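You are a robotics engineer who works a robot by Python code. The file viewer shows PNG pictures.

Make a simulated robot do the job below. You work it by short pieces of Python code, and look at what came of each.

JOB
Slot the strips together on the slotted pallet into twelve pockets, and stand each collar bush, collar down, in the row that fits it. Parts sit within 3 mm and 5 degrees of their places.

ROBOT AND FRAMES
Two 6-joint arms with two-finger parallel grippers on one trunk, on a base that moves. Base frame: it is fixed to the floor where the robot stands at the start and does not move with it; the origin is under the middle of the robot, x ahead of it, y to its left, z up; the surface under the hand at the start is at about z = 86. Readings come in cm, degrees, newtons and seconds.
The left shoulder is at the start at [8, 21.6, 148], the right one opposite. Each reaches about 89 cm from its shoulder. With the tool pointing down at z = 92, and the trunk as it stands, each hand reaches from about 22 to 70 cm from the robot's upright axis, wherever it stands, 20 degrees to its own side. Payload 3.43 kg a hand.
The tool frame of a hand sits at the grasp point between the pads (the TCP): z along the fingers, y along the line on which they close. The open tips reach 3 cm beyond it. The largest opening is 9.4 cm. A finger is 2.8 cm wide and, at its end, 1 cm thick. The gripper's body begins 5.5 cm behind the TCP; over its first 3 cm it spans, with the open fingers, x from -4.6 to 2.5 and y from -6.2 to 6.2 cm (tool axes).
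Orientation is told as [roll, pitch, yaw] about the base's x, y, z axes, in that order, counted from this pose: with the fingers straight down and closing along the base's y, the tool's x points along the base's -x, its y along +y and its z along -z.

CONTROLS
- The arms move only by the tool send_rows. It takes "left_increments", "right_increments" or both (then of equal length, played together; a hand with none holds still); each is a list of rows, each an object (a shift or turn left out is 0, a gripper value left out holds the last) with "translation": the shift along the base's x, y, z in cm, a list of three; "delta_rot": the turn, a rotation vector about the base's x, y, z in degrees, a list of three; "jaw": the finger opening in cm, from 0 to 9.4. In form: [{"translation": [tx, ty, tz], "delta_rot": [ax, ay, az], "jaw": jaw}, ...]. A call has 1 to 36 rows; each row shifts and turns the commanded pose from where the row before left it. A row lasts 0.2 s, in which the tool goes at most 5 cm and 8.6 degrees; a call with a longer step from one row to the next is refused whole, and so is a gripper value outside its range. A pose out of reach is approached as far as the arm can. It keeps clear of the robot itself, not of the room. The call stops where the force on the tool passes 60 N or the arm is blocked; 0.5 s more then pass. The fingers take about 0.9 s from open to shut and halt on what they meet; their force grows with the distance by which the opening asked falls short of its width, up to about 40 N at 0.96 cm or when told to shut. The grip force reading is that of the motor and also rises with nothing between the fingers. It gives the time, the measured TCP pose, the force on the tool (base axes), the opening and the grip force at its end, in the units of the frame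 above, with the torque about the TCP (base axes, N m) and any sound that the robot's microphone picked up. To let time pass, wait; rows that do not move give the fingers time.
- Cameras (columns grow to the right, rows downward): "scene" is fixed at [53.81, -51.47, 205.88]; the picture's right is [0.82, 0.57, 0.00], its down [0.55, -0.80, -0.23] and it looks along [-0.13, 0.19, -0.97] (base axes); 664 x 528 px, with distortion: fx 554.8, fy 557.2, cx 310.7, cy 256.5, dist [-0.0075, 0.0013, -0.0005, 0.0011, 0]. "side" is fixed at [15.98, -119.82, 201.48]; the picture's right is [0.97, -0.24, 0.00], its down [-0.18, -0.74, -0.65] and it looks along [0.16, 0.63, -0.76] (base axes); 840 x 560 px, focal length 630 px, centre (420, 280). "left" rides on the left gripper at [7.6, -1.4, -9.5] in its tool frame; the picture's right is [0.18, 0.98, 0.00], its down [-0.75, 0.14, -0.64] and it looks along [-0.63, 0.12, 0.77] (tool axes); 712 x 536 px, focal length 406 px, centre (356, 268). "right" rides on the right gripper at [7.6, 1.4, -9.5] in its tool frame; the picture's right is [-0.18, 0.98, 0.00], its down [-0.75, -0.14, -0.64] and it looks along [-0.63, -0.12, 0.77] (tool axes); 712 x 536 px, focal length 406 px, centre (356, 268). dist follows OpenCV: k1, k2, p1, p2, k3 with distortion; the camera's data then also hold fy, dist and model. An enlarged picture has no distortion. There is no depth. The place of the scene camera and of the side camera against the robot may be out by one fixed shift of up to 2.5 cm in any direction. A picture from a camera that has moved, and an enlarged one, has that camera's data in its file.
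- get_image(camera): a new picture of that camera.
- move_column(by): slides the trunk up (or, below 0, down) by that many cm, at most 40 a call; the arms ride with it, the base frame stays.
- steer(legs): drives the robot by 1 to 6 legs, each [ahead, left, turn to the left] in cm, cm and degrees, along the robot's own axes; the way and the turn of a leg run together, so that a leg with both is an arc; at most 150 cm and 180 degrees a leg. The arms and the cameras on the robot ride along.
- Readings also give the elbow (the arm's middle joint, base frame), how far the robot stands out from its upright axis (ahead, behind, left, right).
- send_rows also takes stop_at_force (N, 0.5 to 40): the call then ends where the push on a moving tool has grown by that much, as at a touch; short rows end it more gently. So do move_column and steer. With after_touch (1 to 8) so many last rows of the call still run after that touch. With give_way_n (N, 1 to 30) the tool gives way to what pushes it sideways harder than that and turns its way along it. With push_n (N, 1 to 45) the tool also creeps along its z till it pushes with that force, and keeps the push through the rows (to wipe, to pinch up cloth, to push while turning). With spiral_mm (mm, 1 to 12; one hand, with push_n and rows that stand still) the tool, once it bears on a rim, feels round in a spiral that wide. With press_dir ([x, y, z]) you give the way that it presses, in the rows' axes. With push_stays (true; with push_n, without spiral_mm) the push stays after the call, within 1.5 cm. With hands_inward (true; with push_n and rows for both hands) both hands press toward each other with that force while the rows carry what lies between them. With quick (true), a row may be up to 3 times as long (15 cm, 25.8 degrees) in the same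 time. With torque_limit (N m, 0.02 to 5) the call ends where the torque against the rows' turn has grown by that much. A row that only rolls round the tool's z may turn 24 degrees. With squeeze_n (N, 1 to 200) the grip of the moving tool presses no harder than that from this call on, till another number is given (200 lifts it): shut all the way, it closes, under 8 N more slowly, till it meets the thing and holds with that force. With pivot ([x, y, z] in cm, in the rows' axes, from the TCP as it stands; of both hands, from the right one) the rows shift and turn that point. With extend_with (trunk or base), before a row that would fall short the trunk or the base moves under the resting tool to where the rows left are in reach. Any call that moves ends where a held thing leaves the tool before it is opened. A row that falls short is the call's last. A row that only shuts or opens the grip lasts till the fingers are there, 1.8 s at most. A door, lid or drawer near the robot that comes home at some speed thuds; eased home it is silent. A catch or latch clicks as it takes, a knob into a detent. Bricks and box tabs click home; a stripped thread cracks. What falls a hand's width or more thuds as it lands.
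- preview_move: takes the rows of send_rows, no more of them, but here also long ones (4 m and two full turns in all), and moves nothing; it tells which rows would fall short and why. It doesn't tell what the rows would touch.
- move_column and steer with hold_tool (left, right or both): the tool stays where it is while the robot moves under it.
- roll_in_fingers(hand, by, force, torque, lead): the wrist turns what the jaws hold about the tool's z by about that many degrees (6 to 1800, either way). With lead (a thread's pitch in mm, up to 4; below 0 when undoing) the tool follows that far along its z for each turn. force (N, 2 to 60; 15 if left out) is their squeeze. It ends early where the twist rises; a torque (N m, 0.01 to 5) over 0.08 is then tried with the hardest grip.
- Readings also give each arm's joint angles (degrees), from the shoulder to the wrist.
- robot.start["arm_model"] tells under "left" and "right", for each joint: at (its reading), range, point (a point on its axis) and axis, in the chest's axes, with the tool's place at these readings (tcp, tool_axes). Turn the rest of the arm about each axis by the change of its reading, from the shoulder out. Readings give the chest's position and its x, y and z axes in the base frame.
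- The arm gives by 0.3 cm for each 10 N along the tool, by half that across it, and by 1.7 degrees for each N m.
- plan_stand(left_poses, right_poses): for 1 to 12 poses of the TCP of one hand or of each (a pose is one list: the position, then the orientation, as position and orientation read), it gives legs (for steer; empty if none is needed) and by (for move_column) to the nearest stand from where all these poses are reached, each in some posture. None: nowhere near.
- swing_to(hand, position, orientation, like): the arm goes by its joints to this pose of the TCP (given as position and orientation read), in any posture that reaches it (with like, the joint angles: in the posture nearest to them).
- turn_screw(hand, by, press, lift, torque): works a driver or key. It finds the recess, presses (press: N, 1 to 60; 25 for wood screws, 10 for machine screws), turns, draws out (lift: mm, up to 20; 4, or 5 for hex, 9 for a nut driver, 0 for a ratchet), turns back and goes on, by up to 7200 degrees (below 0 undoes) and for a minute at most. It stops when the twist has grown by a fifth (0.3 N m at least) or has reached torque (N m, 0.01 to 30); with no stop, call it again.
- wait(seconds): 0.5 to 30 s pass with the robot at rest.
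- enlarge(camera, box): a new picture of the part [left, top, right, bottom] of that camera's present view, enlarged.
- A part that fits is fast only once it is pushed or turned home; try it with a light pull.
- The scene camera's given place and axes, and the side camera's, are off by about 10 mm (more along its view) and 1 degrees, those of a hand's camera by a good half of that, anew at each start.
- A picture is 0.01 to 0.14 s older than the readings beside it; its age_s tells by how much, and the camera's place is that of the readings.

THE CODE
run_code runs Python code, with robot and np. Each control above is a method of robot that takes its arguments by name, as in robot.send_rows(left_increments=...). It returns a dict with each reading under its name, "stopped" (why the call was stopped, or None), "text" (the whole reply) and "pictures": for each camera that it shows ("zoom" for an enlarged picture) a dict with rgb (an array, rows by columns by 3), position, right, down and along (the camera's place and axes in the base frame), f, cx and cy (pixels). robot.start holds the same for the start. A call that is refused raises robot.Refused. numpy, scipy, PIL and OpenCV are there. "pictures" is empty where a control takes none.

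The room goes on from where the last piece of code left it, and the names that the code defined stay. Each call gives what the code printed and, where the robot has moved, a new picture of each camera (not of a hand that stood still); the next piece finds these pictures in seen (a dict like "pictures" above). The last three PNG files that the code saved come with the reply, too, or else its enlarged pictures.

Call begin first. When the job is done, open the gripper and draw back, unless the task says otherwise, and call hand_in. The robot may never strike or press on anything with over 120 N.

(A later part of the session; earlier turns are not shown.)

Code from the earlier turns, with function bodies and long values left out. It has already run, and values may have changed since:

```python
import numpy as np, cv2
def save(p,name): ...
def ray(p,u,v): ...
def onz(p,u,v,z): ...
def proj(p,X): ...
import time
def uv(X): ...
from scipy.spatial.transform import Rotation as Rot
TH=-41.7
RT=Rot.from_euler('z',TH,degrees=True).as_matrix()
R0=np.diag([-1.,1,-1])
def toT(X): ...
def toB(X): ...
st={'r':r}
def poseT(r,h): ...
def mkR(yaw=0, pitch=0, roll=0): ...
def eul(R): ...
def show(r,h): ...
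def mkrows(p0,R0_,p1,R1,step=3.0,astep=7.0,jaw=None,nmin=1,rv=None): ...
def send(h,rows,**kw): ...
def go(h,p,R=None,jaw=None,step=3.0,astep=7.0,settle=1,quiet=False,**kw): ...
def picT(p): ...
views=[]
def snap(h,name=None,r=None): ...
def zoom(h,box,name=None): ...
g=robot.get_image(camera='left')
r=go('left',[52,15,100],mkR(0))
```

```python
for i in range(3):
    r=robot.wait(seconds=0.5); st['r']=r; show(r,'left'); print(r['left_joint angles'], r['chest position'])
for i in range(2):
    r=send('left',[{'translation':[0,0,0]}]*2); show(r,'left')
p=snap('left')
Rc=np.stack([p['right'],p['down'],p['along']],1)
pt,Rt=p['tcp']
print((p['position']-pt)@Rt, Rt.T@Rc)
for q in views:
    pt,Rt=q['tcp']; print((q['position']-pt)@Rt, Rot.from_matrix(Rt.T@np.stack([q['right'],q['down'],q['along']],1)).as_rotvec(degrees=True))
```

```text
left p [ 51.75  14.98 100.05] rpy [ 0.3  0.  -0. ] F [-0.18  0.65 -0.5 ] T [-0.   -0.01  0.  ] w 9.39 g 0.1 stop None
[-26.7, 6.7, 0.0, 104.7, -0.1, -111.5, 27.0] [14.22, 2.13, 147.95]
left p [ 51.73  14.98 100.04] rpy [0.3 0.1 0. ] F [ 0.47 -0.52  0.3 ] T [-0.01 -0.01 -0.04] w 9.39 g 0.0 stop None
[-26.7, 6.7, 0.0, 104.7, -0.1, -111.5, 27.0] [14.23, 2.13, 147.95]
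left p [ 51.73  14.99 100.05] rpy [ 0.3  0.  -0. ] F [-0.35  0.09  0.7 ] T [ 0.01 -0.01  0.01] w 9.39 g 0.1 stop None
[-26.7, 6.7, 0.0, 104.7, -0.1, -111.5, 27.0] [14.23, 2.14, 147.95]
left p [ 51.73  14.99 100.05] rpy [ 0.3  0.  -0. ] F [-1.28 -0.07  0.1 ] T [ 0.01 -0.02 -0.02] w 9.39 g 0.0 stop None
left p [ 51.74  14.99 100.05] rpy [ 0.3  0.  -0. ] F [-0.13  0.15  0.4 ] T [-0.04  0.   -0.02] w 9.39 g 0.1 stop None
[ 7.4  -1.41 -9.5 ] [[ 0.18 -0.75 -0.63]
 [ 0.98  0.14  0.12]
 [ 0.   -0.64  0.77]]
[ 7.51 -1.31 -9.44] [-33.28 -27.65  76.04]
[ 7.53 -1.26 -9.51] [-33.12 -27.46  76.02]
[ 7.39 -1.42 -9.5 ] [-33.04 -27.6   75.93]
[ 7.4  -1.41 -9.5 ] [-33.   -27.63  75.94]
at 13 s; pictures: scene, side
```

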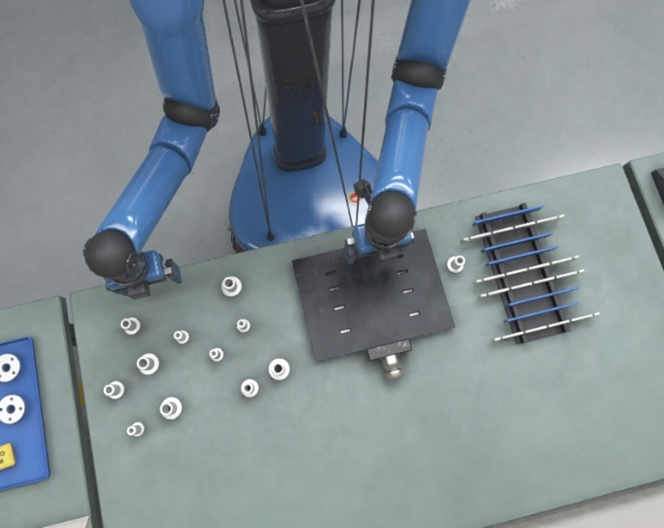

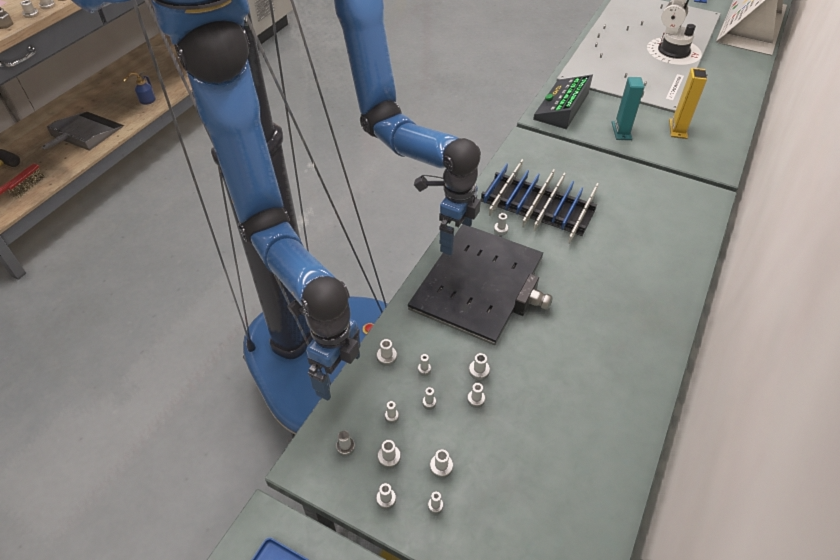

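```python
def snap(h,name=None):
    g=robot.get_image(camera=h)
    p=picT(g['pictures'][h])
    if h in('left','right'):
        p['tcp']=poseT(st['r'],h); p['read']={k:v for k,v in st['r'].items() if k not in('pictures','text')}
    p['cam']=h
    views.append(p)
    if name: save(p,name)
    return p
calL=[views[-1]]
poses=[([55,15,100],(0,0,0)),([54,20,95],(0,0,0)),([54,10,95],(0,0,0)),([56,12,100],(45,0,0)),([58,8,100],(90,0,0)),([56,10,95],(90,0,0)),([62,12,94],(90,0,0)),([58,15,99],(30,0,0)),([56,19,100],(-45,0,0)),([58,22,100],(-90,0,0)),([55,21,95],(-90,0,0)),([62,20,95],(-90,0,0)),([56,15,100],(0,0,0))]
for i,(pp,a_) in enumerate(poses):
    r=go('left',pp,mkR(*a_),jaw=0 if i==0 else None,settle=3)
    if r['stopped']: break
    calL.append(snap('left'))
def sheet(ps,name,cols=4,sc=0.5):
    ims=[cv2.resize(p['rgb'] if isinstance(p,dict) else p,None,fx=sc,fy=sc,interpolation=cv2.INTER_AREA) for p in ps]
    h=max(i.shape[0] for i in ims); w=max(i.shape[1] for i in ims)
    rows=-(-len(ims)//cols); o=np.zeros((rows*h,cols*w,3),np.uint8)
    for k,i in enumerate(ims): o[(k//cols)*h:(k//cols)*h+i.shape[0],(k%cols)*w:(k%cols)*w+i.shape[1]]=i
    save(o,name)
sheet(calL,'a.png')
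for q in calL:
    pt,Rt=q['tcp']; print((q['position']-pt)@Rt, Rot.from_matrix(Rt.T@np.stack([q['right'],q['down'],q['along']],1)).as_rotvec(degrees=True))
```

```text
left p [55.11 15.   99.91] rpy [-0.4  0.4 -0.1] F [-0.37 -0.33 -0.2 ] T [-0.01  0.   -0.01] w 0.0 g 31.1 stop None
left p [53.98 20.   95.04] rpy [ 0.1 -0.3 -0.1] F [-0.29 -0.12  0.1 ] T [-0.01 -0.02  0.02] w 0.0 g 31.4 stop None
left p [54.11  9.89 94.84] rpy [ 0.1 -0.3 -0.1] F [-0.83  0.33 -0.5 ] T [ 0.01 -0.01 -0.01] w 0.0 g 30.9 stop None
left p [ 55.87  12.14 100.06] rpy [-0.3  0.5 45.2] F [ 0.16 -0.93  0.1 ] T [-0.01  0.01 -0.02] w 0.0 g 30.7 stop None
left p [57.96  8.   99.95] rpy [ 0.4 -0.2 89.6] F [ 0.11 -0.57 -0.8 ] T [ 0.   -0.05 -0.01] w 0.0 g 31.0 stop None
left p [56.07 10.06 95.08] rpy [-0.1  0.  90.1] F [ 0.07  0.07 -0.3 ] T [ 0.01 -0.   -0.01] w 0.0 g 31.5 stop None
left p [62.14 11.86 94.07] rpy [-0.1  0.  90.1] F [-0.77  0.12 -0.1 ] T [0. 0. 0.] w 0.0 g 30.9 stop None
left p [57.84 15.17 98.87] rpy [ 0.   0.4 30. ] F [-0.54 -0.75  0.5 ] T [-0.02  0.01  0.  ] w 0.0 g 31.0 stop None
left p [ 55.94  18.98 100.19] rpy [ -0.1  -0.4 -45. ] F [ 0.99 -0.06  0.7 ] T [ 0.03 -0.    0.01] w 0.0 g 30.7 stop None
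left p [58.11 21.95 99.88] rpy [  0.3  -0.2 -89.8] F [-0.42  0.17  0.3 ] T [0.02 0.01 0.  ] w 0.0 g 30.7 stop None
left p [54.92 21.11 94.97] rpy [ -0.3   0.  -90.2] F [-0.18  0.51 -0.1 ] T [-0.03  0.02  0.01] w 0.0 g 31.0 stop None
left p [61.91 19.94 95.06] rpy [  0.2   0.3 -89.8] F [-1.39 -0.7  -0.6 ] T [-0.01  0.01  0.03] w 0.0 g 30.9 stop None
left p [56.15 14.99 99.84] rpy [-0.2 -0.3 -0.4] F [ 0.2  -0.22  0.4 ] T [ 0.01 -0.   -0.03] w 0.0 g 31.3 stop None
[ 7.4  -1.41 -9.5 ] [-33.   -27.63  75.94]
[ 7.65 -1.46 -9.5 ] [-33.24 -27.46  76.  ]
[ 7.56 -1.34 -9.45] [-33.15 -27.43  75.91]
[ 7.71 -1.29 -9.72] [-33.17 -27.38  75.98]
[ 7.51 -1.37 -9.51] [-33.25 -27.59  75.94]
[ 7.66 -1.7  -9.64] [-33.16 -27.55  75.89]
[ 7.61 -1.46 -9.53] [-33.12 -27.63  75.92]
[ 7.48 -1.36 -9.51] [-33.22 -27.59  75.98]
[ 7.54 -1.4  -9.56] [-33.27 -27.73  75.94]
[ 7.55 -1.37 -9.49] [-33.02 -27.52  75.95]
[ 7.76 -1.51 -9.6 ] [-33.16 -27.59  75.87]
[ 7.73 -1.42 -9.56] [-33.34 -27.57  75.97]
[ 7.7  -1.45 -9.44] [-33.22 -27.47  75.91]
[ 7.45 -1.28 -9.69] [-33.29 -27.53  75.94]
at 37 s; pictures: scene, left, side, a.png
```

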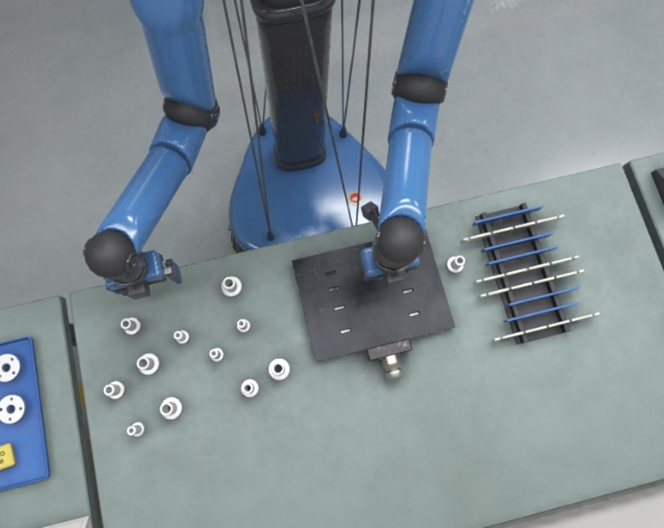

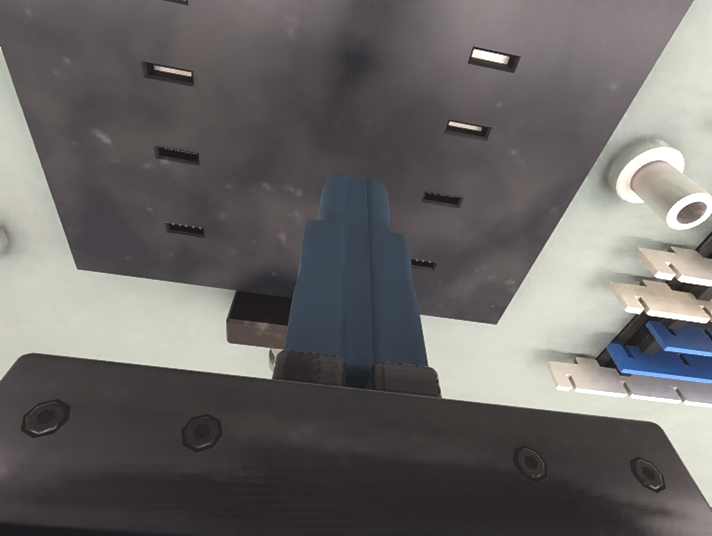

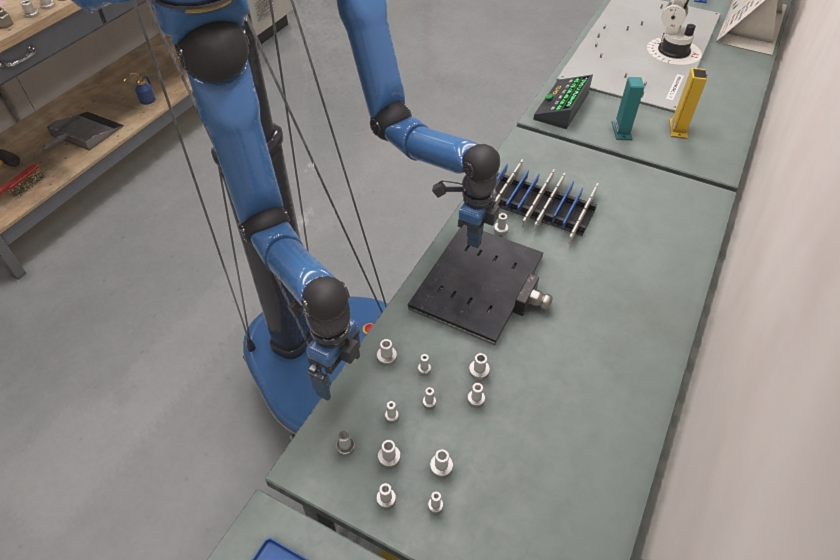

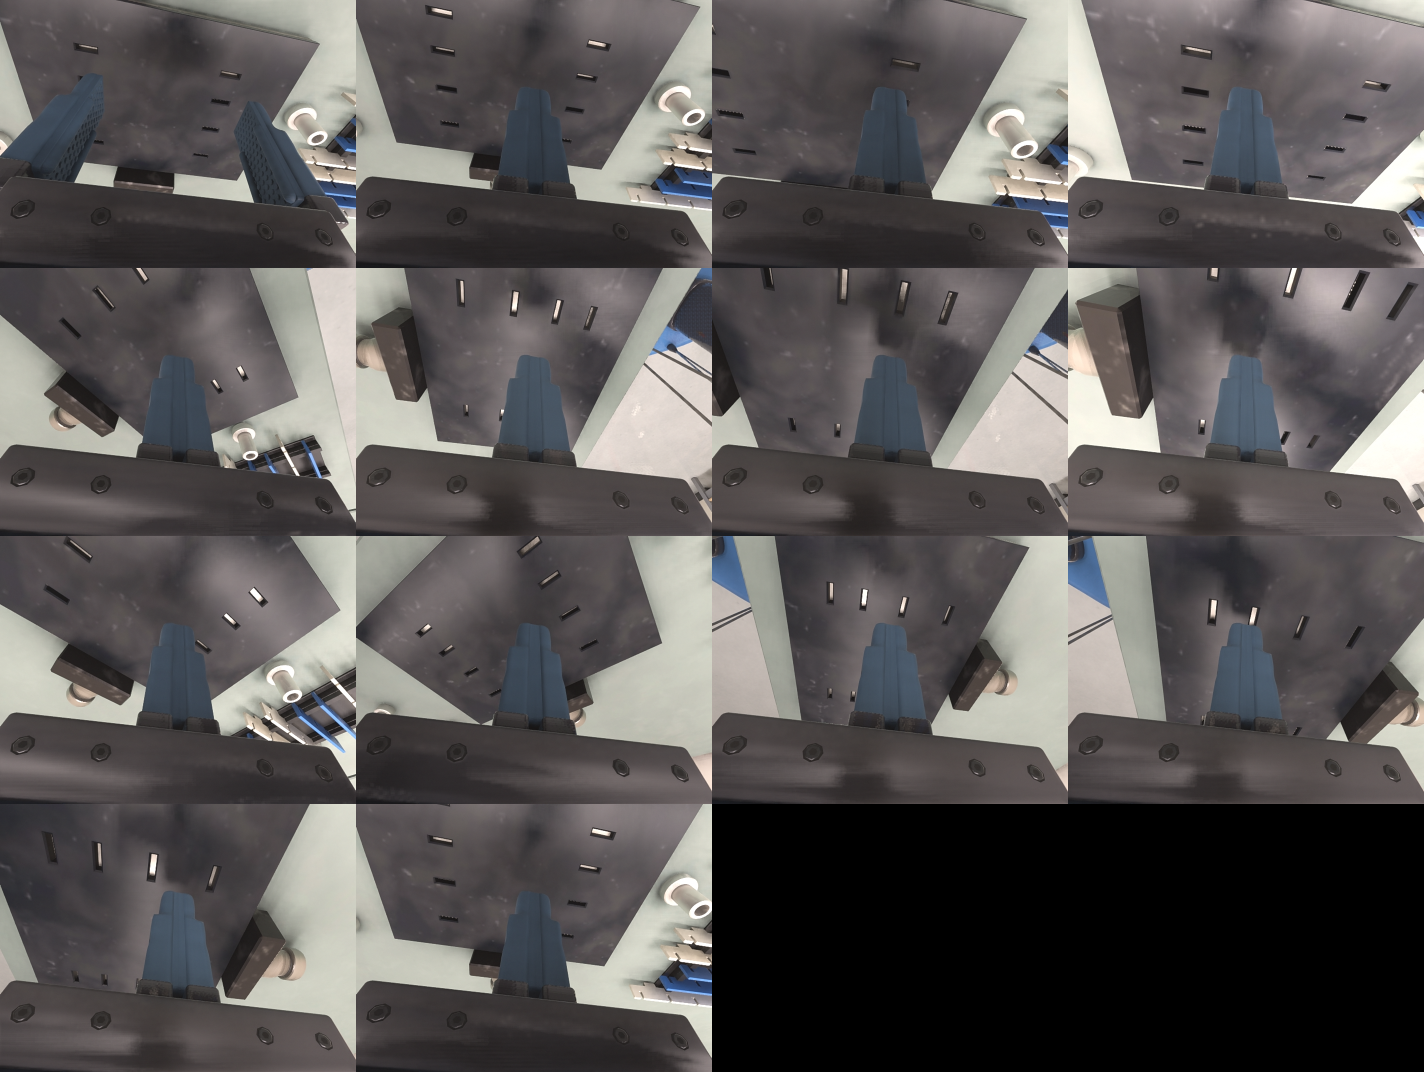

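```python
def rectify(p,z,v0,v1,u0,u1,s=30):
    # image: rows = v decreasing downward (ahead is up), cols = u decreasing to right
    vs=np.arange(v1,v0,-1/s); us=np.arange(u1,u0,-1/s)
    Vv,Uu=np.meshgrid(vs,us,indexing='ij')
    P=proj(p,np.stack([Vv.ravel(),Uu.ravel(),np.full(Vv.size,z)],1)).astype(np.float32).reshape(*Vv.shape,2)
    return cv2.remap(p['rgb'],P[...,0]-0.5,P[...,1]-0.5,cv2.INTER_CUBIC)
def tri(obs):
    A_=np.zeros((3,3)); b_=np.zeros(3)
    for p,u,v in obs:
        o,d=ray(p,u,v); M=np.eye(3)-np.outer(d,d); A_+=M; b_+=M@o
    X=np.linalg.solve(A_,b_)
    return X,[proj(p,X)[0]-[u,v] for p,u,v in obs]
print(tri([(calL[0],637,88),(calL[1],(699-356)*2,6*2),(calL[2],(1026-712)*2,19*2),(calL[10],(1029-712)*2-0,(547-536)*2)][:3]))
print(tri([(calL[0],474,361),(calL[13],496,324),(calL[8],339*2,(610-536)*2)][:2]))
for z in (87,87.5,88):
  print(z,[onz(calL[13],*q,z) for q in [(77,268),(496,324),(168,73),(177,155),(185,230),(494,59),(468,130),(442,199)]])
ims=[rectify(calL[i],87.5,44,72,-3,33,12) for i in (1,5,10,9,4,13)]
sheet(ims,'a.png',3,1)
```

```text
(array([47.53, 27.99, 89.07]), [array([ 2.56, -1.31]), array([1.38, 1.97]), array([-5.33, -0.38])])
(array([69.27, 28.1 , 88.92]), [array([0.33, 0.2 ]), array([-0.41, -0.19])])
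87 [array([71.02, -2.88, 87.  ]), array([71.21, 29.47, 87.  ]), array([56.12,  5.19, 87.  ]), array([60.69,  5.19, 87.  ]), array([66.14,  5.17, 87.  ]), array([52.5, 21.5, 87. ]), array([56.21, 21.5 , 87.  ]), array([60.74, 21.45, 87.  ])]
87.5 [array([70.53, -2.51, 87.5 ]), array([70.71, 29.12, 87.5 ]), array([55.96,  5.38, 87.5 ]), array([60.42,  5.38, 87.5 ]), array([65.75,  5.36, 87.5 ]), array([52.41, 21.33, 87.5 ]), array([56.04, 21.33, 87.5 ]), array([60.47, 21.28, 87.5 ])]
88 [array([70.03, -2.14, 88.  ]), array([70.21, 28.77, 88.  ]), array([55.79,  5.57, 88.  ]), array([60.16,  5.57, 88.  ]), array([65.36,  5.55, 88.  ]), array([52.33, 21.16, 88.  ]), array([55.87, 21.15, 88.  ]), array([60.2 , 21.11, 88.  ])]
at 37 s; pictures: a.png
```

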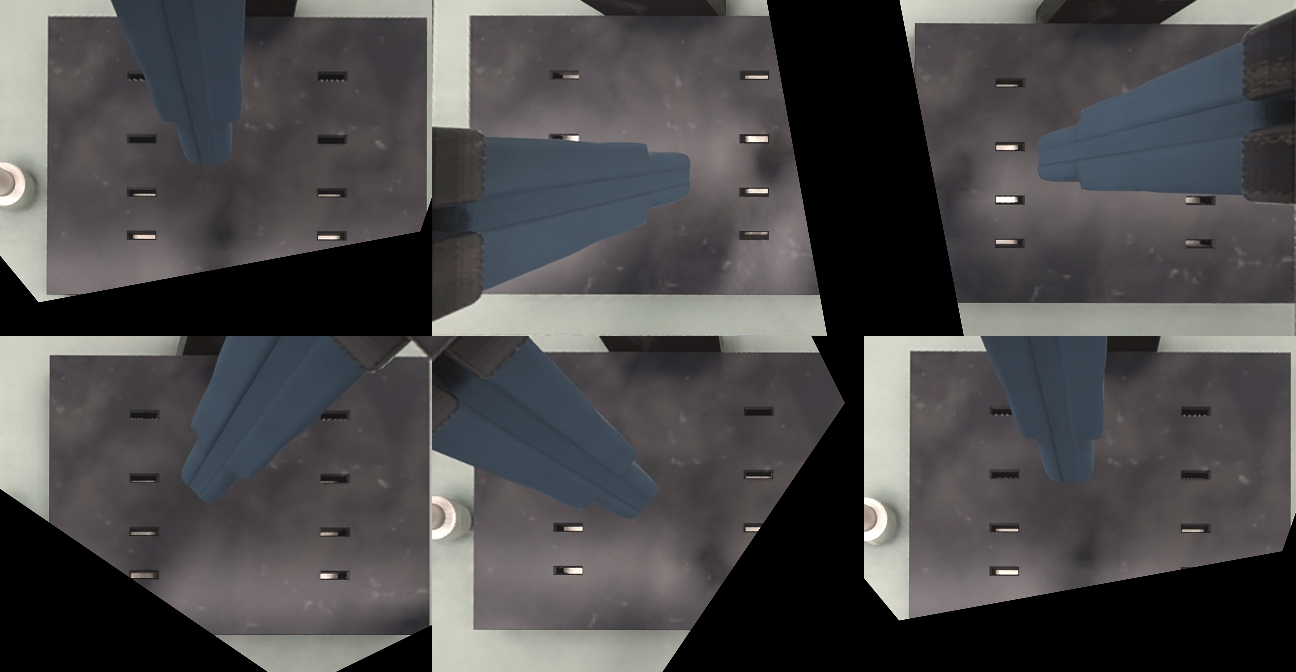

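```python
from scipy.optimize import least_squares
from scipy.ndimage import map_coordinates, gaussian_filter
def camRP(p): return np.stack([p['right'],p['down'],p['along']],1),np.array(p['position'])
def orth(R): 
    u_,s_,v_=np.linalg.svd(R); return u_@v_
def withcam(p,R,t):
    q=dict(p); q['right'],q['down'],q['along']=R[:,0],R[:,1],R[:,2]; q['position']=t; return q
def corr(p,x):
    R,t=camRP(p); R=orth(R)
    return withcam(p,R@Rot.from_rotvec(x[:3],degrees=True).as_matrix(),t+R@x[3:6])
man={1:[('s',2,1,142,138),('s',1,1,142,192),('s',0,1,142,235),('s',3,-1,332,76),('s',2,-1,332,139),('s',1,-1,332,192),('s',0,-1,332,236),('c',1,1,48,16),('c',1,-1,427,18),('c',-1,1,47,294)],
5:[('s',3,1,564,75),('s',3,-1,754,75),('s',2,-1,754,138),('s',1,-1,754,191),('s',0,-1,754,235),('c',1,1,470,15)],
10:[('s',3,1,1009,82),('s',2,1,1009,146),('s',1,1,1009,200),('s',0,1,1009,243),('s',1,-1,1199,200),('s',0,-1,1199,243),('c',1,1,915,23)],
9:[('s',3,1,144,414),('s',2,1,144,478),('s',1,1,144,532),('s',0,1,144,575),('s',2,-1,334,478),('s',1,-1,334,532),('s',0,-1,334,575),('c',1,1,50,355),('c',1,-1,429,355)],
4:[('s',1,1,568,527),('s',0,1,568,570),('s',3,-1,758,411),('s',2,-1,758,474),('c',-1,1,474,629)],
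13:[('s',2,1,1004,474),('s',1,1,1004,528),('s',0,1,1004,571),('s',3,-1,1195,411),('s',2,-1,1195,474),('s',1,-1,1195,528),('c',1,1,910,351),('c',1,-1,1290,352)]}
obs=[]
for i,l in man.items():
    for t_,a_,b_,x,y in l:
        X=np.array([72-(y%336)/12,33-(x%432)/12,87.5]); obs.append((i,t_,a_,b_,proj(calL[i],X)[0]))
obs+= [(0,'c',-1,1,np.array([637,88.])),(2,'c',-1,1,np.array([628,38.])),(0,'c',1,1,np.array([474,361.]))]
# pallet params: v,u,z,yaw, Ha,Hb, sb, a0..a3, slot half a, half b
def palX(P,loc):
    c,s=np.cos(np.radians(P[3])),np.sin(np.radians(P[3])); loc=np.atleast_2d(loc)
    dz=loc[:,2] if loc.shape[1]>2 else 0*loc[:,0]
    return np.stack([P[0]+c*loc[:,0]-s*loc[:,1],P[1]+s*loc[:,0]+c*loc[:,1],P[2]+dz],1)
def f(x):
    P=x[6:]; res=[]
    for i,t_,a_,b_,px in obs:
        loc=[P[7+a_],b_*P[6]] if t_=='s' else [a_*P[4],b_*P[5]]
        res.append(proj(corr(calL[i],x[:6]),palX(P,loc))[0]-px)
    return np.r_[np.concatenate(res),x[:3]/0.6,x[3:6]/0.6]
x0=np.r_[np.zeros(6),58.5,13.3,88.6,0,11.1,15.2,7.6,-6.4,-3,1.3,6.4]
s=least_squares(f,x0); print(s.x,np.sqrt(np.mean(s.fun**2)))
heL=s.x[:6].copy(); PAL=np.r_[s.x[6:],0.38,1.17]
```

```text
[-0.09  0.81 -1.02  0.03  0.41 -0.23 58.79 13.64 88.99  1.2  11.03 15.07  7.56 -6.42 -2.97  1.29  6.32] 0.9783551207677982
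at 37 s; pictures: none, as the robot has not moved
```

```python
def gray(p,sig=0.7):
    k='g%.1f'%sig
    if k not in p: p[k]=gaussian_filter(p['rgb'].astype(float).mean(2),sig)
    return p[k]
def gripmask(p):
    im=p['rgb'].astype(int); H,W=im.shape[:2]
    m=((im[...,2]-im[...,0])>14).astype(np.uint8)
    m=cv2.morphologyEx(m,cv2.MORPH_OPEN,np.ones((5,5),np.uint8))
    if p['cam']=='left': poly=[(0,305),(70,305),(70,345),(270,360),(270,340),(450,355),(450,385),(600,400),(600,380),(712,380),(712,536),(0,536)]
    else: poly=[(0,370),(110,365),(110,385),(270,370),(270,340),(450,325),(450,345),(615,325),(615,295),(712,290),(712,536),(0,536)]
    cv2.fillPoly(m,[np.array(poly,np.int32)],1)
    return cv2.dilate(m,np.ones((13,13),np.uint8))>0
def meas_edge(p,q,X0,X1,inside,n,w=3,pol=1,mask=None,thr=2.0,G=None,ts=None):
    # p image, q camera; pol=+1: brighter outside; returns list of (t,px,normal)
    if G is None: G=gray(p)
    H,W=G.shape; out=[]
    for t in (ts if ts is not None else (np.arange(n)+0.5)/n):
        X=X0+t*(X1-X0)
        if (X-q['position'])@q['along']<2: continue
        a,b,c=proj(q,np.stack([X,X+0.01*(X1-X0),X+0.01*inside]))
        d=(b-a)/np.linalg.norm(b-a); nn=np.array([-d[1],d[0]])
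        if nn@(c-a)>0: nn=-nn
        if not(w+3<a[0]<W-w-3 and w+3<a[1]<H-w-3): continue
        if mask is not None and mask[int(a[1]),int(a[0])]: continue
        ss=np.arange(-w-1,w+1.01,0.25)
        pts=a[None,None]+ss[:,None,None]*nn+np.array([-1.5,-.75,0,.75,1.5])[None,:,None]*d
        pr=map_coordinates(G,[pts[...,1]-.5,pts[...,0]-.5],order=1).mean(1)
        g=(pr[4:]-pr[:-4]); sg=ss[2:-2]
        g=g*pol if pol else np.abs(g)
        k=np.argmax(g)
        if k<2 or k>len(g)-3 or g[k]<thr: continue
        lo=max(0,k-4); hi=min(len(g),k+5); ww=np.clip(g[lo:hi]-0.5*g[k],0,None)
        s_=(ww*sg[lo:hi]).sum()/ww.sum()
        out.append((t,a+s_*nn,nn,g[k]))
    return out
def palsegs(P):
    segs=[]
    def rect(ca,cb,ha,hb,na,nb,kind,m):
        for sa in(-1,1): segs.append(([ca+sa*ha,cb-hb+m],[ca+sa*ha,cb+hb-m],[-sa,0],nb,kind))
        for sb in(-1,1): segs.append(([ca-ha+m,cb+sb*hb],[ca+ha-m,cb+sb*hb],[0,-sb],na,kind))
    rect(0,0,P[4],P[5],20,26,'o',0.3)
    for k in range(4):
        for sb in(-1,1): rect(P[7+k],sb*P[6],P[11],P[12],2,5,'s',0.15)
    return segs
def palpts(P):
    sg=palsegs(P)
    return palX(P,[s[0] for s in sg]),palX(P,[s[1] for s in sg]),sg
def palmeas(p,q,P,w,mask=None):
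    X0,X1,sg=palpts(P); L=[]
    if mask is None: mask=gripmask(p)
    for j,s_ in enumerate(sg):
        ins=np.array([s_[2][0],s_[2][1],0.])
        if s_[4]=='o':
            if (q['position']-X0[j])@ins<0.5: continue
            if s_[2][0]==-1: ts=[t for t in (np.arange(26)+.5)/26 if abs(t-.5)>0.3]
            else: ts=None
            m=meas_edge(p,q,X0[j],X1[j],ins,s_[3],w,1,mask,15,ts=ts)
        else: m=meas_edge(p,q,X0[j],X1[j],ins,s_[3],min(w,2),1,mask,2.5)
        L+=[(j,t,*px,*nn,1.0 if s_[4]=='o' else 0.6) for t,px,nn,g in m]
    return np.array(L)
def palres(q,P,M,X01=None):
    X0,X1=X01 if X01 is not None else palpts(P)[:2]
    j=M[:,0].astype(int); X=X0[j]+M[:,1:2]*(X1[j]-X0[j])
    return ((proj(q,X)-M[:,2:4])*M[:,4:6]).sum(1)*M[:,6]
def calib(cal,he,PAL,its=(4,2.5,1.5),fixP=False):
    dx=np.zeros((len(cal),6)); P=PAL.copy()
    for w in its:
        Ms=[palmeas(p,corr(corr(p,he),dx[i]),P,w) for i,p in enumerate(cal)]
        def f(x):
            he_=x[:6]; P_=PAL if fixP else x[6:19]; d=x[19:].reshape(-1,6); X01=palpts(P_)[:2]
            res=[palres(corr(corr(p,he_),d[i]),P_,Ms[i],X01)/0.3 for i,p in enumerate(cal)]
            res=np.concatenate(res); res=np.sign(res)*np.sqrt(2*np.log1p(res**2/2))
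            return np.r_[res,(d[:,:3]/0.15).ravel(),(d[:,3:]/0.06).ravel(),he_[:3]/0.7,he_[3:]/0.6,(x[6:19]-PAL)*0.01]
        s=least_squares(f,np.r_[he,P,dx.ravel()],max_nfev=15)
        he=s.x[:6]; P=PAL if fixP else s.x[6:19]; dx=s.x[19:].reshape(-1,6)
        print(w,sum(len(m) for m in Ms),np.median(np.abs(np.concatenate([palres(corr(corr(p,he),dx[i]),P,Ms[i]) for i,p in enumerate(cal)]))))
    return he,P,dx,Ms
t0=time.time()
heL,PAL,dxL,Ms=calib(calL,heL,PAL)
np.set_printoptions(precision=3)
print(time.time()-t0,heL,PAL); print(dxL)
def overlay(p,q,X0,X1,sc=2,col=(255,0,0),im=None):
    if im is None: im=cv2.resize(p['rgb'],None,fx=sc,fy=sc,interpolation=cv2.INTER_CUBIC)
    for a,b in zip(X0,X1):
        if min((a-q['position'])@q['along'],(b-q['position'])@q['along'])<1: continue
        A_,B_=proj(q,np.stack([a,b]))*sc-0.5
        cv2.line(im,tuple(int(v) for v in A_*16),tuple(int(v) for v in B_*16),col,1,cv2.LINE_AA,4)
    return im
save(overlay(calL[5],corr(corr(calL[5],heL),dxL[5]),*palpts(PAL)[:2]),'a.png')
```

```text
4 1102 0.08395340950933664
2.5 1279 0.0885764377100013
1.5 1300 0.08528070577584053
14.97293996810913 [-0.088  0.54  -0.735  0.092  0.097  0.22 ] [58.692 13.662 88.564  0.784 11.021 15.023  7.539 -6.314 -2.899  1.325  6.357  0.37   1.172]
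[[-0.094  0.086  0.034 -0.024  0.006  0.009]
 [-0.058  0.084 -0.046  0.037  0.008 -0.052]
 [ 0.023 -0.033 -0.1   -0.071  0.037  0.066]
 [-0.038  0.037 -0.055 -0.099 -0.013  0.138]
 [ 0.018  0.006 -0.001 -0.037  0.001 -0.1  ]
 [ 0.015  0.091  0.042  0.061  0.056  0.001]
 [-0.079  0.099 -0.011 -0.081  0.051  0.105]
 [ 0.379 -0.259  0.41   0.045  0.065 -0.085]
 [ 0.06   0.07  -0.035  0.041 -0.008 -0.091]
 [-0.13   0.015  0.012 -0.01  -0.072  0.019]
 [ 0.006 -0.016 -0.024  0.03  -0.041 -0.025]
 [ 0.065 -0.103 -0.073 -0.002 -0.058  0.036]
 [-0.148 -0.062 -0.134  0.079  0.06  -0.   ]
 [-0.023  0.009 -0.052  0.032 -0.092 -0.018]]
at 37 s; pictures: a.png
```

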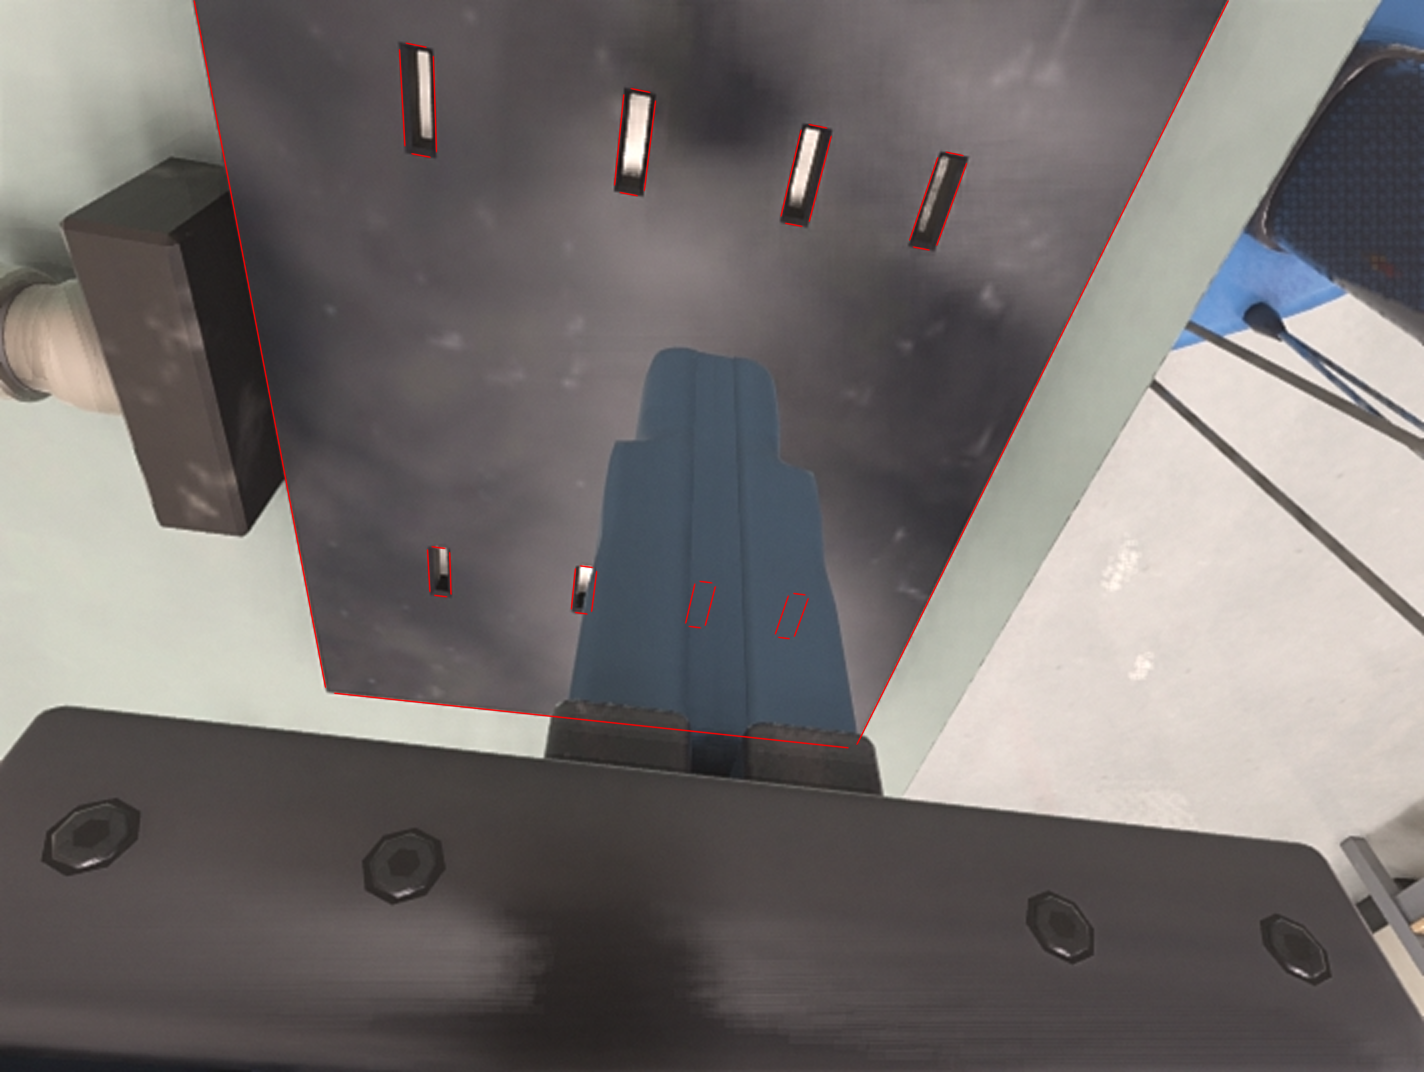

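```python
def vis(i): return camRP(corr(corr(calL[i],heL),dxL[i]))
def cmp(src,idx,name):
    def f(x):
        res=[]
        Rm=Rot.from_rotvec(x[:3],degrees=True).as_matrix(); Rw=Rot.from_rotvec(x[6:9],degrees=True).as_matrix()
        for i in idx:
            pt,Rt=src[i]; Rv,tv=vis(i)
            Rv=Rw@Rv; tv=Rw@((tv-PAL[:3])*(1+x[12]))+PAL[:3]+x[9:12]
            Rtv=Rv@Rm.T; ptv=tv-Rtv@x[3:6]
            res.append(np.r_[(ptv-pt),Rot.from_matrix(Rtv@Rt.T).as_rotvec(degrees=True)*0.4])
        return np.r_[np.concatenate(res),x[11]*0.1,x[6:8]*0.02]
    s=least_squares(f,np.r_[-33,-27.5,76,7.6,-1.4,-9.5,np.zeros(7)])
    R_=s.fun[:-3].reshape(-1,6)/[1,1,1,.4,.4,.4]
    print(name,s.x,'\n rms',R_.std(0)); return R_,s.x
rd=[p['tcp'] for p in calL]
idx=[i for i in range(14) if i!=7]
R1,x1=cmp(rd,idx,'reading'); print(R1)
cmd=[(np.array([52,15,100.]),mkR(0))]
for i,(pp,a_) in enumerate(poses):
    cmd.append((cmd[-1][0]+np.array(pp)-rd[i][0], mkR(*a_)@rd[i][1].T@cmd[-1][1]))
R2,x2=cmp(cmd,idx,'cmd'); print(R2)
Rm0=Rot.from_rotvec([-33.18,-27.54,75.94],degrees=True).as_matrix(); tm0=np.array([7.6,-1.42,-9.54])
cs=[]
for p in calL:
    R,t=camRP(p); Rt=orth(R)@Rm0.T; cs.append((t-Rt@tm0,Rt))
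R3,x3=cmp(cs,idx,'campose'); print(R3)
print([ (p['read']['robot x, y, heading'],p['read']['chest position']) for p in calL])
```

```text
reading [-33.432 -27.342  74.952   7.379  -1.352  -9.313   0.019  -0.037   0.037  -0.053  -0.081  -0.027  -0.005] 
 rms [0.084 0.065 0.076 0.067 0.062 0.049]
[[ 0.195 -0.069 -0.065 -0.058 -0.013 -0.061]
 [-0.123 -0.009 -0.011  0.153 -0.004  0.022]
 [ 0.067 -0.036 -0.123 -0.063  0.116  0.076]
 [-0.062  0.061  0.063  0.096  0.102  0.037]
 [-0.054  0.001  0.032  0.027 -0.032 -0.048]
 [ 0.079 -0.092  0.109 -0.07   0.012  0.022]
 [-0.004  0.062 -0.044  0.058 -0.056  0.014]
 [-0.093 -0.001  0.084  0.025 -0.106 -0.03 ]
 [ 0.011 -0.067 -0.129  0.002  0.042 -0.058]
 [-0.09   0.074  0.034  0.042  0.065  0.008]
 [-0.005  0.01  -0.026  0.001  0.004 -0.077]
 [ 0.045 -0.067 -0.027 -0.075  0.025  0.077]
 [ 0.034  0.134  0.103  0.073 -0.067  0.019]]
cmd [-33.359 -27.368  75.379   7.322  -1.325  -9.124   0.087  -0.064  -0.126   0.121  -0.126  -0.061  -0.01 ] 
 rms [0.07  0.091 0.027 0.136 0.162 0.158]
[[ 0.126 -0.11   0.042  0.242 -0.128  0.182]
 [-0.093 -0.053  0.008  0.056  0.285  0.167]
 [ 0.101 -0.099 -0.033 -0.064  0.103  0.121]
 [ 0.052 -0.061 -0.019  0.194 -0.212 -0.018]
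 [-0.087 -0.017 -0.013 -0.245 -0.097  0.099]
 [-0.012 -0.11   0.011 -0.012  0.115 -0.231]
 [-0.004  0.105 -0.036  0.116 -0.053 -0.139]
 [-0.107  0.07   0.019 -0.173  0.189 -0.083]
 [-0.02  -0.016 -0.006 -0.043  0.144 -0.112]
 [ 0.006  0.041  0.042 -0.079 -0.09   0.155]
 [ 0.028  0.109 -0.025 -0.118  0.148 -0.129]
 [-0.05  -0.044  0.036  0.105 -0.032  0.223]
 [ 0.061  0.185 -0.027 -0.032 -0.279 -0.236]]
campose [-33.455 -27.265  74.781   7.36   -1.34   -9.198   0.02   -0.022   0.226   0.016   0.006  -0.165  -0.003] 
 rms [0.065 0.053 0.052 0.065 0.061 0.031]
[[ 0.032 -0.012  0.006  0.112 -0.054 -0.011]
 [-0.031  0.053  0.05   0.052 -0.031  0.049]
 [ 0.061 -0.081 -0.015 -0.084  0.024  0.015]
 [ 0.121 -0.058 -0.097  0.008 -0.018  0.026]
 [-0.009 -0.081  0.072 -0.032  0.009 -0.036]
 [-0.068  0.019  0.03  -0.056  0.058 -0.013]
 [ 0.052  0.11  -0.025  0.042  0.049  0.032]
 [-0.112 -0.009  0.059 -0.029  0.073  0.032]
 [-0.027  0.01  -0.045 -0.015 -0.104 -0.039]
 [ 0.014  0.049 -0.007  0.063  0.019 -0.032]
 [-0.015  0.014 -0.058  0.099  0.127 -0.051]
 [ 0.075 -0.038  0.076 -0.11   0.093  0.023]
 [-0.093  0.024 -0.045 -0.012 -0.008  0.005]]
Traceback (most recent call last):
  File "code13", line 28, in <module>
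    print([ (p['read']['robot x, y, heading'],p['read']['chest position']) for p in calL])
             ~^^^^^^^^
KeyError: 'read'
at 37 s; pictures: none, as the robot has not moved
```

```python
HE={'left':heL}
MOUNT={'left':(Rot.from_rotvec([-33.44,-27.32,74.95],degrees=True).as_matrix(),np.array([7.37,-1.35,-9.3]))}
def locate(p,its=(5,2.5,1.5),mask=None,extra=None):
    # camera pose from the pallet's edges, with the readings as a weak prior
    q0=corr(p,HE[p['cam']]); d=np.zeros(6)
    for w in its:
        M=palmeas(p,corr(q0,d),PAL,w,mask); X01=palpts(PAL)[:2]
        def f(x):
            res=palres(corr(q0,x),PAL,M,X01)/0.25
            return np.r_[np.sign(res)*np.sqrt(2*np.log1p(res**2/2)),x[:3]/0.1,x[3:]/0.08]
        s=least_squares(f,d); d=s.x
    q=corr(q0,d); q['n']=len(M); q['d']=d; q['med']=np.median(np.abs(palres(q,PAL,M)))
    return q
def toolof(q):
    Rm,tm=MOUNT[q['cam']]; R,t=camRP(q); Rt=R@Rm.T
    return t-Rt@tm,Rt
r=go('left',[56.5,13.6,93],mkR(0),settle=2)
p=snap('left'); q=locate(p); print(q['n'],q['d'],q['med'],toolof(q)[0],eul(toolof(q)[1]))
r=send('left',[{'translation':[0,0,-0.1]}]*22,stop_at_force=3); show(r,'left')
p=snap('left'); q=locate(p); print(q['n'],q['d'],q['med'],toolof(q)[0],eul(toolof(q)[1]))
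r=robot.wait(seconds=0.6); st['r']=r; show(r,'left')
touchq=q
r=send('left',[{'translation':[0,0,1.0]}]*3+[{'translation':[0,0,0]}]*2); show(r,'left')
p=snap('left'); q=locate(p); print(q['n'],q['d'],q['med'],toolof(q)[0],eul(toolof(q)[1]))
zf=zoom('left',[290,150,430,255],'a.png')
```

```text
left p [56.461 13.701 93.07 ] rpy [-0.1  0.   0.3] F [0.075 0.067 0.3  ] T [-0.022 -0.02  -0.02 ] w 0.0 g 31.0 stop None
115 [ 0.069  0.124 -0.089 -0.044  0.056  0.055] 0.0708401382119032 [56.497 13.715 93.141] [ 0.076 -0.01   0.113]
left p [56.392 13.613 91.2  ] rpy [-0.1  0.   0.3] F [-0.232 -0.341 -0.1  ] T [ 0.013 -0.015 -0.02 ] w 0.0 g 31.1 stop stopped in row 22 (left hand): the force on the tool changed by as much as was asked; the commanded pose now lies on the row's line, as far along as the tool got
102 [ 0.029  0.055  0.046 -0.036 -0.023  0.036] 0.07530817609797572 [56.369 13.782 91.283] [ 0.069 -0.002  0.123]
left p [56.392 13.613 91.2  ] rpy [-0.1  0.   0.3] F [-0.481 -0.964  0.7  ] T [-0.012  0.029 -0.04 ] w 0.0 g 31.1 stop None
left p [56.44  13.709 94.25 ] rpy [-0.1  0.   0.3] F [0.523 0.466 0.6  ] T [ 0.012 -0.043  0.04 ] w 0.0 g 31.4 stop None
121 [-0.095  0.099 -0.027 -0.024 -0.039 -0.072] 0.07780648458264151 [56.364 13.902 94.352] [0.007 0.012 0.103]
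at 45 s; pictures: scene, left, side, a.png
```

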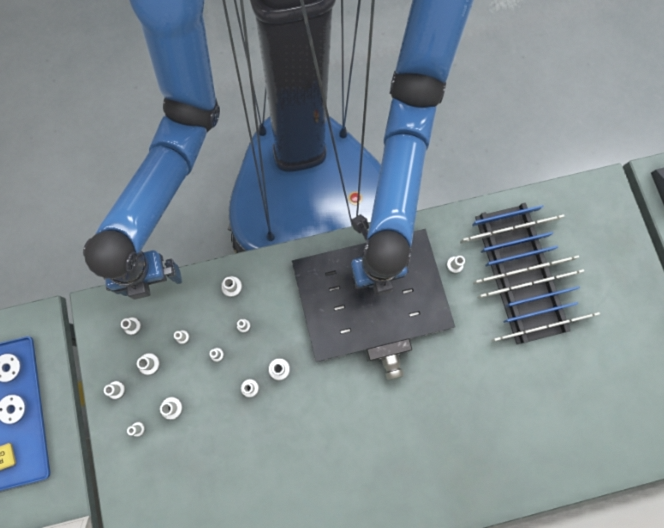

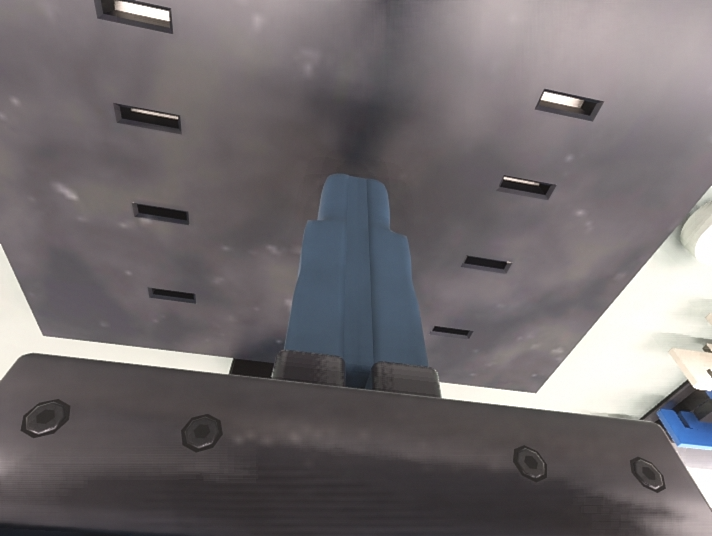

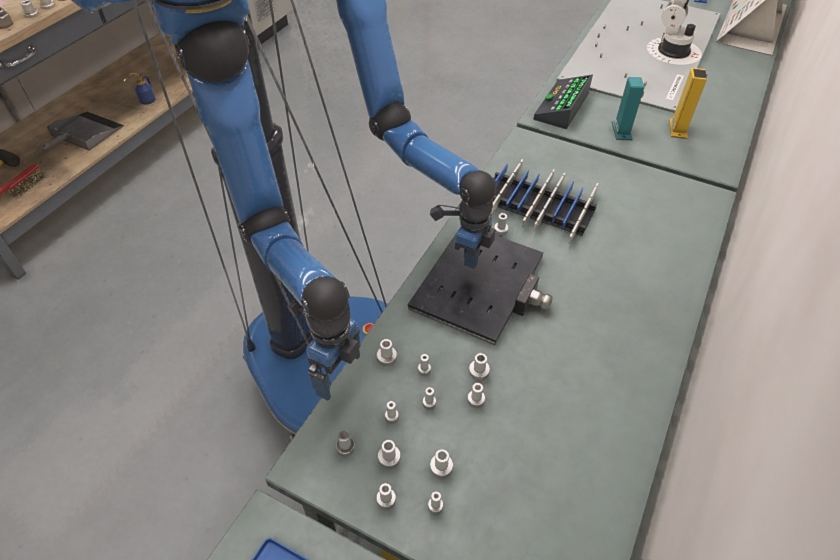

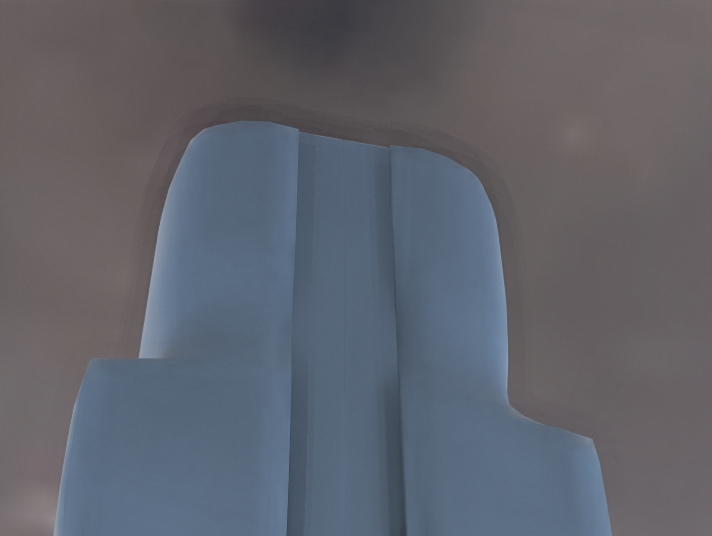

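```python
def toolcam(p):
    Rm,tm=MOUNT[p['cam']]; return withcam(p,Rm,tm)
zt=toolcam(zf)
print(onz(zt,298,129,2.68),onz(zt,391,147,2.68))
def onplane(p,u,v,n,c):
    o,d=ray(p,u,v); n=np.array(n,float); return o+d*(c-o@n)/(d@n)
print(onplane(zt,288,530,[1,0,0],1.3),onplane(zt,407,530,[1,0,0],1.3))
r=go('left',[56,15,99],mkR(0),quiet=True)
rackv=[]
for pp,a_ in [([49,47,99],0),([55,47,98],0),([61,47,98],0),([66,47,98],0),([67,43,98],80),([60,42,99],90),([52,42,99],90),([55,47,99],0),([53,53,99],-90),([60,53,99],-90),([67,53,99],-90)]:
    r=go('left',pp,mkR(a_),settle=3)
    if r['stopped']: break
    rackv.append(snap('left'))
sheet(rackv,'a.png')
```

```text
[ 1.311 -0.358  2.68 ] [1.307 0.249 2.68 ]
[ 1.3   -0.343 -1.439] [ 1.3    0.251 -1.286]
left p [48.856 47.145 98.94 ] rpy [-0.1  0.1  0. ] F [ 0.988 -0.057 -0.2  ] T [-0.007  0.007 -0.02 ] w 0.0 g 31.4 stop None
left p [55.089 47.02  98.02 ] rpy [0.  0.  0.2] F [0.648 0.175 0.1  ] T [ 0.013 -0.015  0.   ] w 0.0 g 31.2 stop None
left p [60.935 47.072 98.11 ] rpy [ 0.3  0.1 -0.2] F [-0.88  -0.516  0.3  ] T [-0.002 -0.042  0.02 ] w 0.0 g 31.3 stop None
left p [66.142 47.09  98.08 ] rpy [ 0.3  0.  -0.2] F [0.597 0.532 0.2  ] T [-0.014  0.001  0.02 ] w 0.0 g 31.5 stop None
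left p [66.865 42.927 97.79 ] rpy [-0.1 -0.3 80. ] F [-0.656 -0.316 -0.4  ] T [0.036 0.005 0.04 ] w 0.0 g 31.5 stop None
left p [59.996 41.963 99.06 ] rpy [-0.2  0.4 90. ] F [-0.133  0.149  0.3  ] T [ 0.037  0.019 -0.03 ] w 0.0 g 31.1 stop None
left p [52.23  41.915 99.08 ] rpy [-0.2 -0.1 90. ] F [ 0.075  0.067 -0.5  ] T [-0.007 -0.007 -0.06 ] w 0.0 g 31.4 stop None
left p [55.019 47.172 98.81 ] rpy [0.1 0.1 0.1] F [ 0.673 -0.605 -0.1  ] T [-0.009 -0.035  0.03 ] w 0.0 g 30.8 stop None
left p [52.981 52.977 98.8  ] rpy [  0.   -0.2 -90. ] F [-0.498 -0.042  0.5  ] T [ 0.021 -0.008 -0.02 ] w 0.0 g 31.1 stop None
left p [59.791 52.91  99.16 ] rpy [  0.   -0.2 -90. ] F [-0.548  0.315  0.4  ] T [0.001 0.014 0.   ] w 0.0 g 31.5 stop None
left p [67.184 53.122 98.98 ] rpy [ -0.1   0.3 -90. ] F [ 0.407 -0.307  0.4  ] T [0.015 0.013 0.01 ] w 0.0 g 30.8 stop None
at 67 s; pictures: scene, left, side, a.png
```

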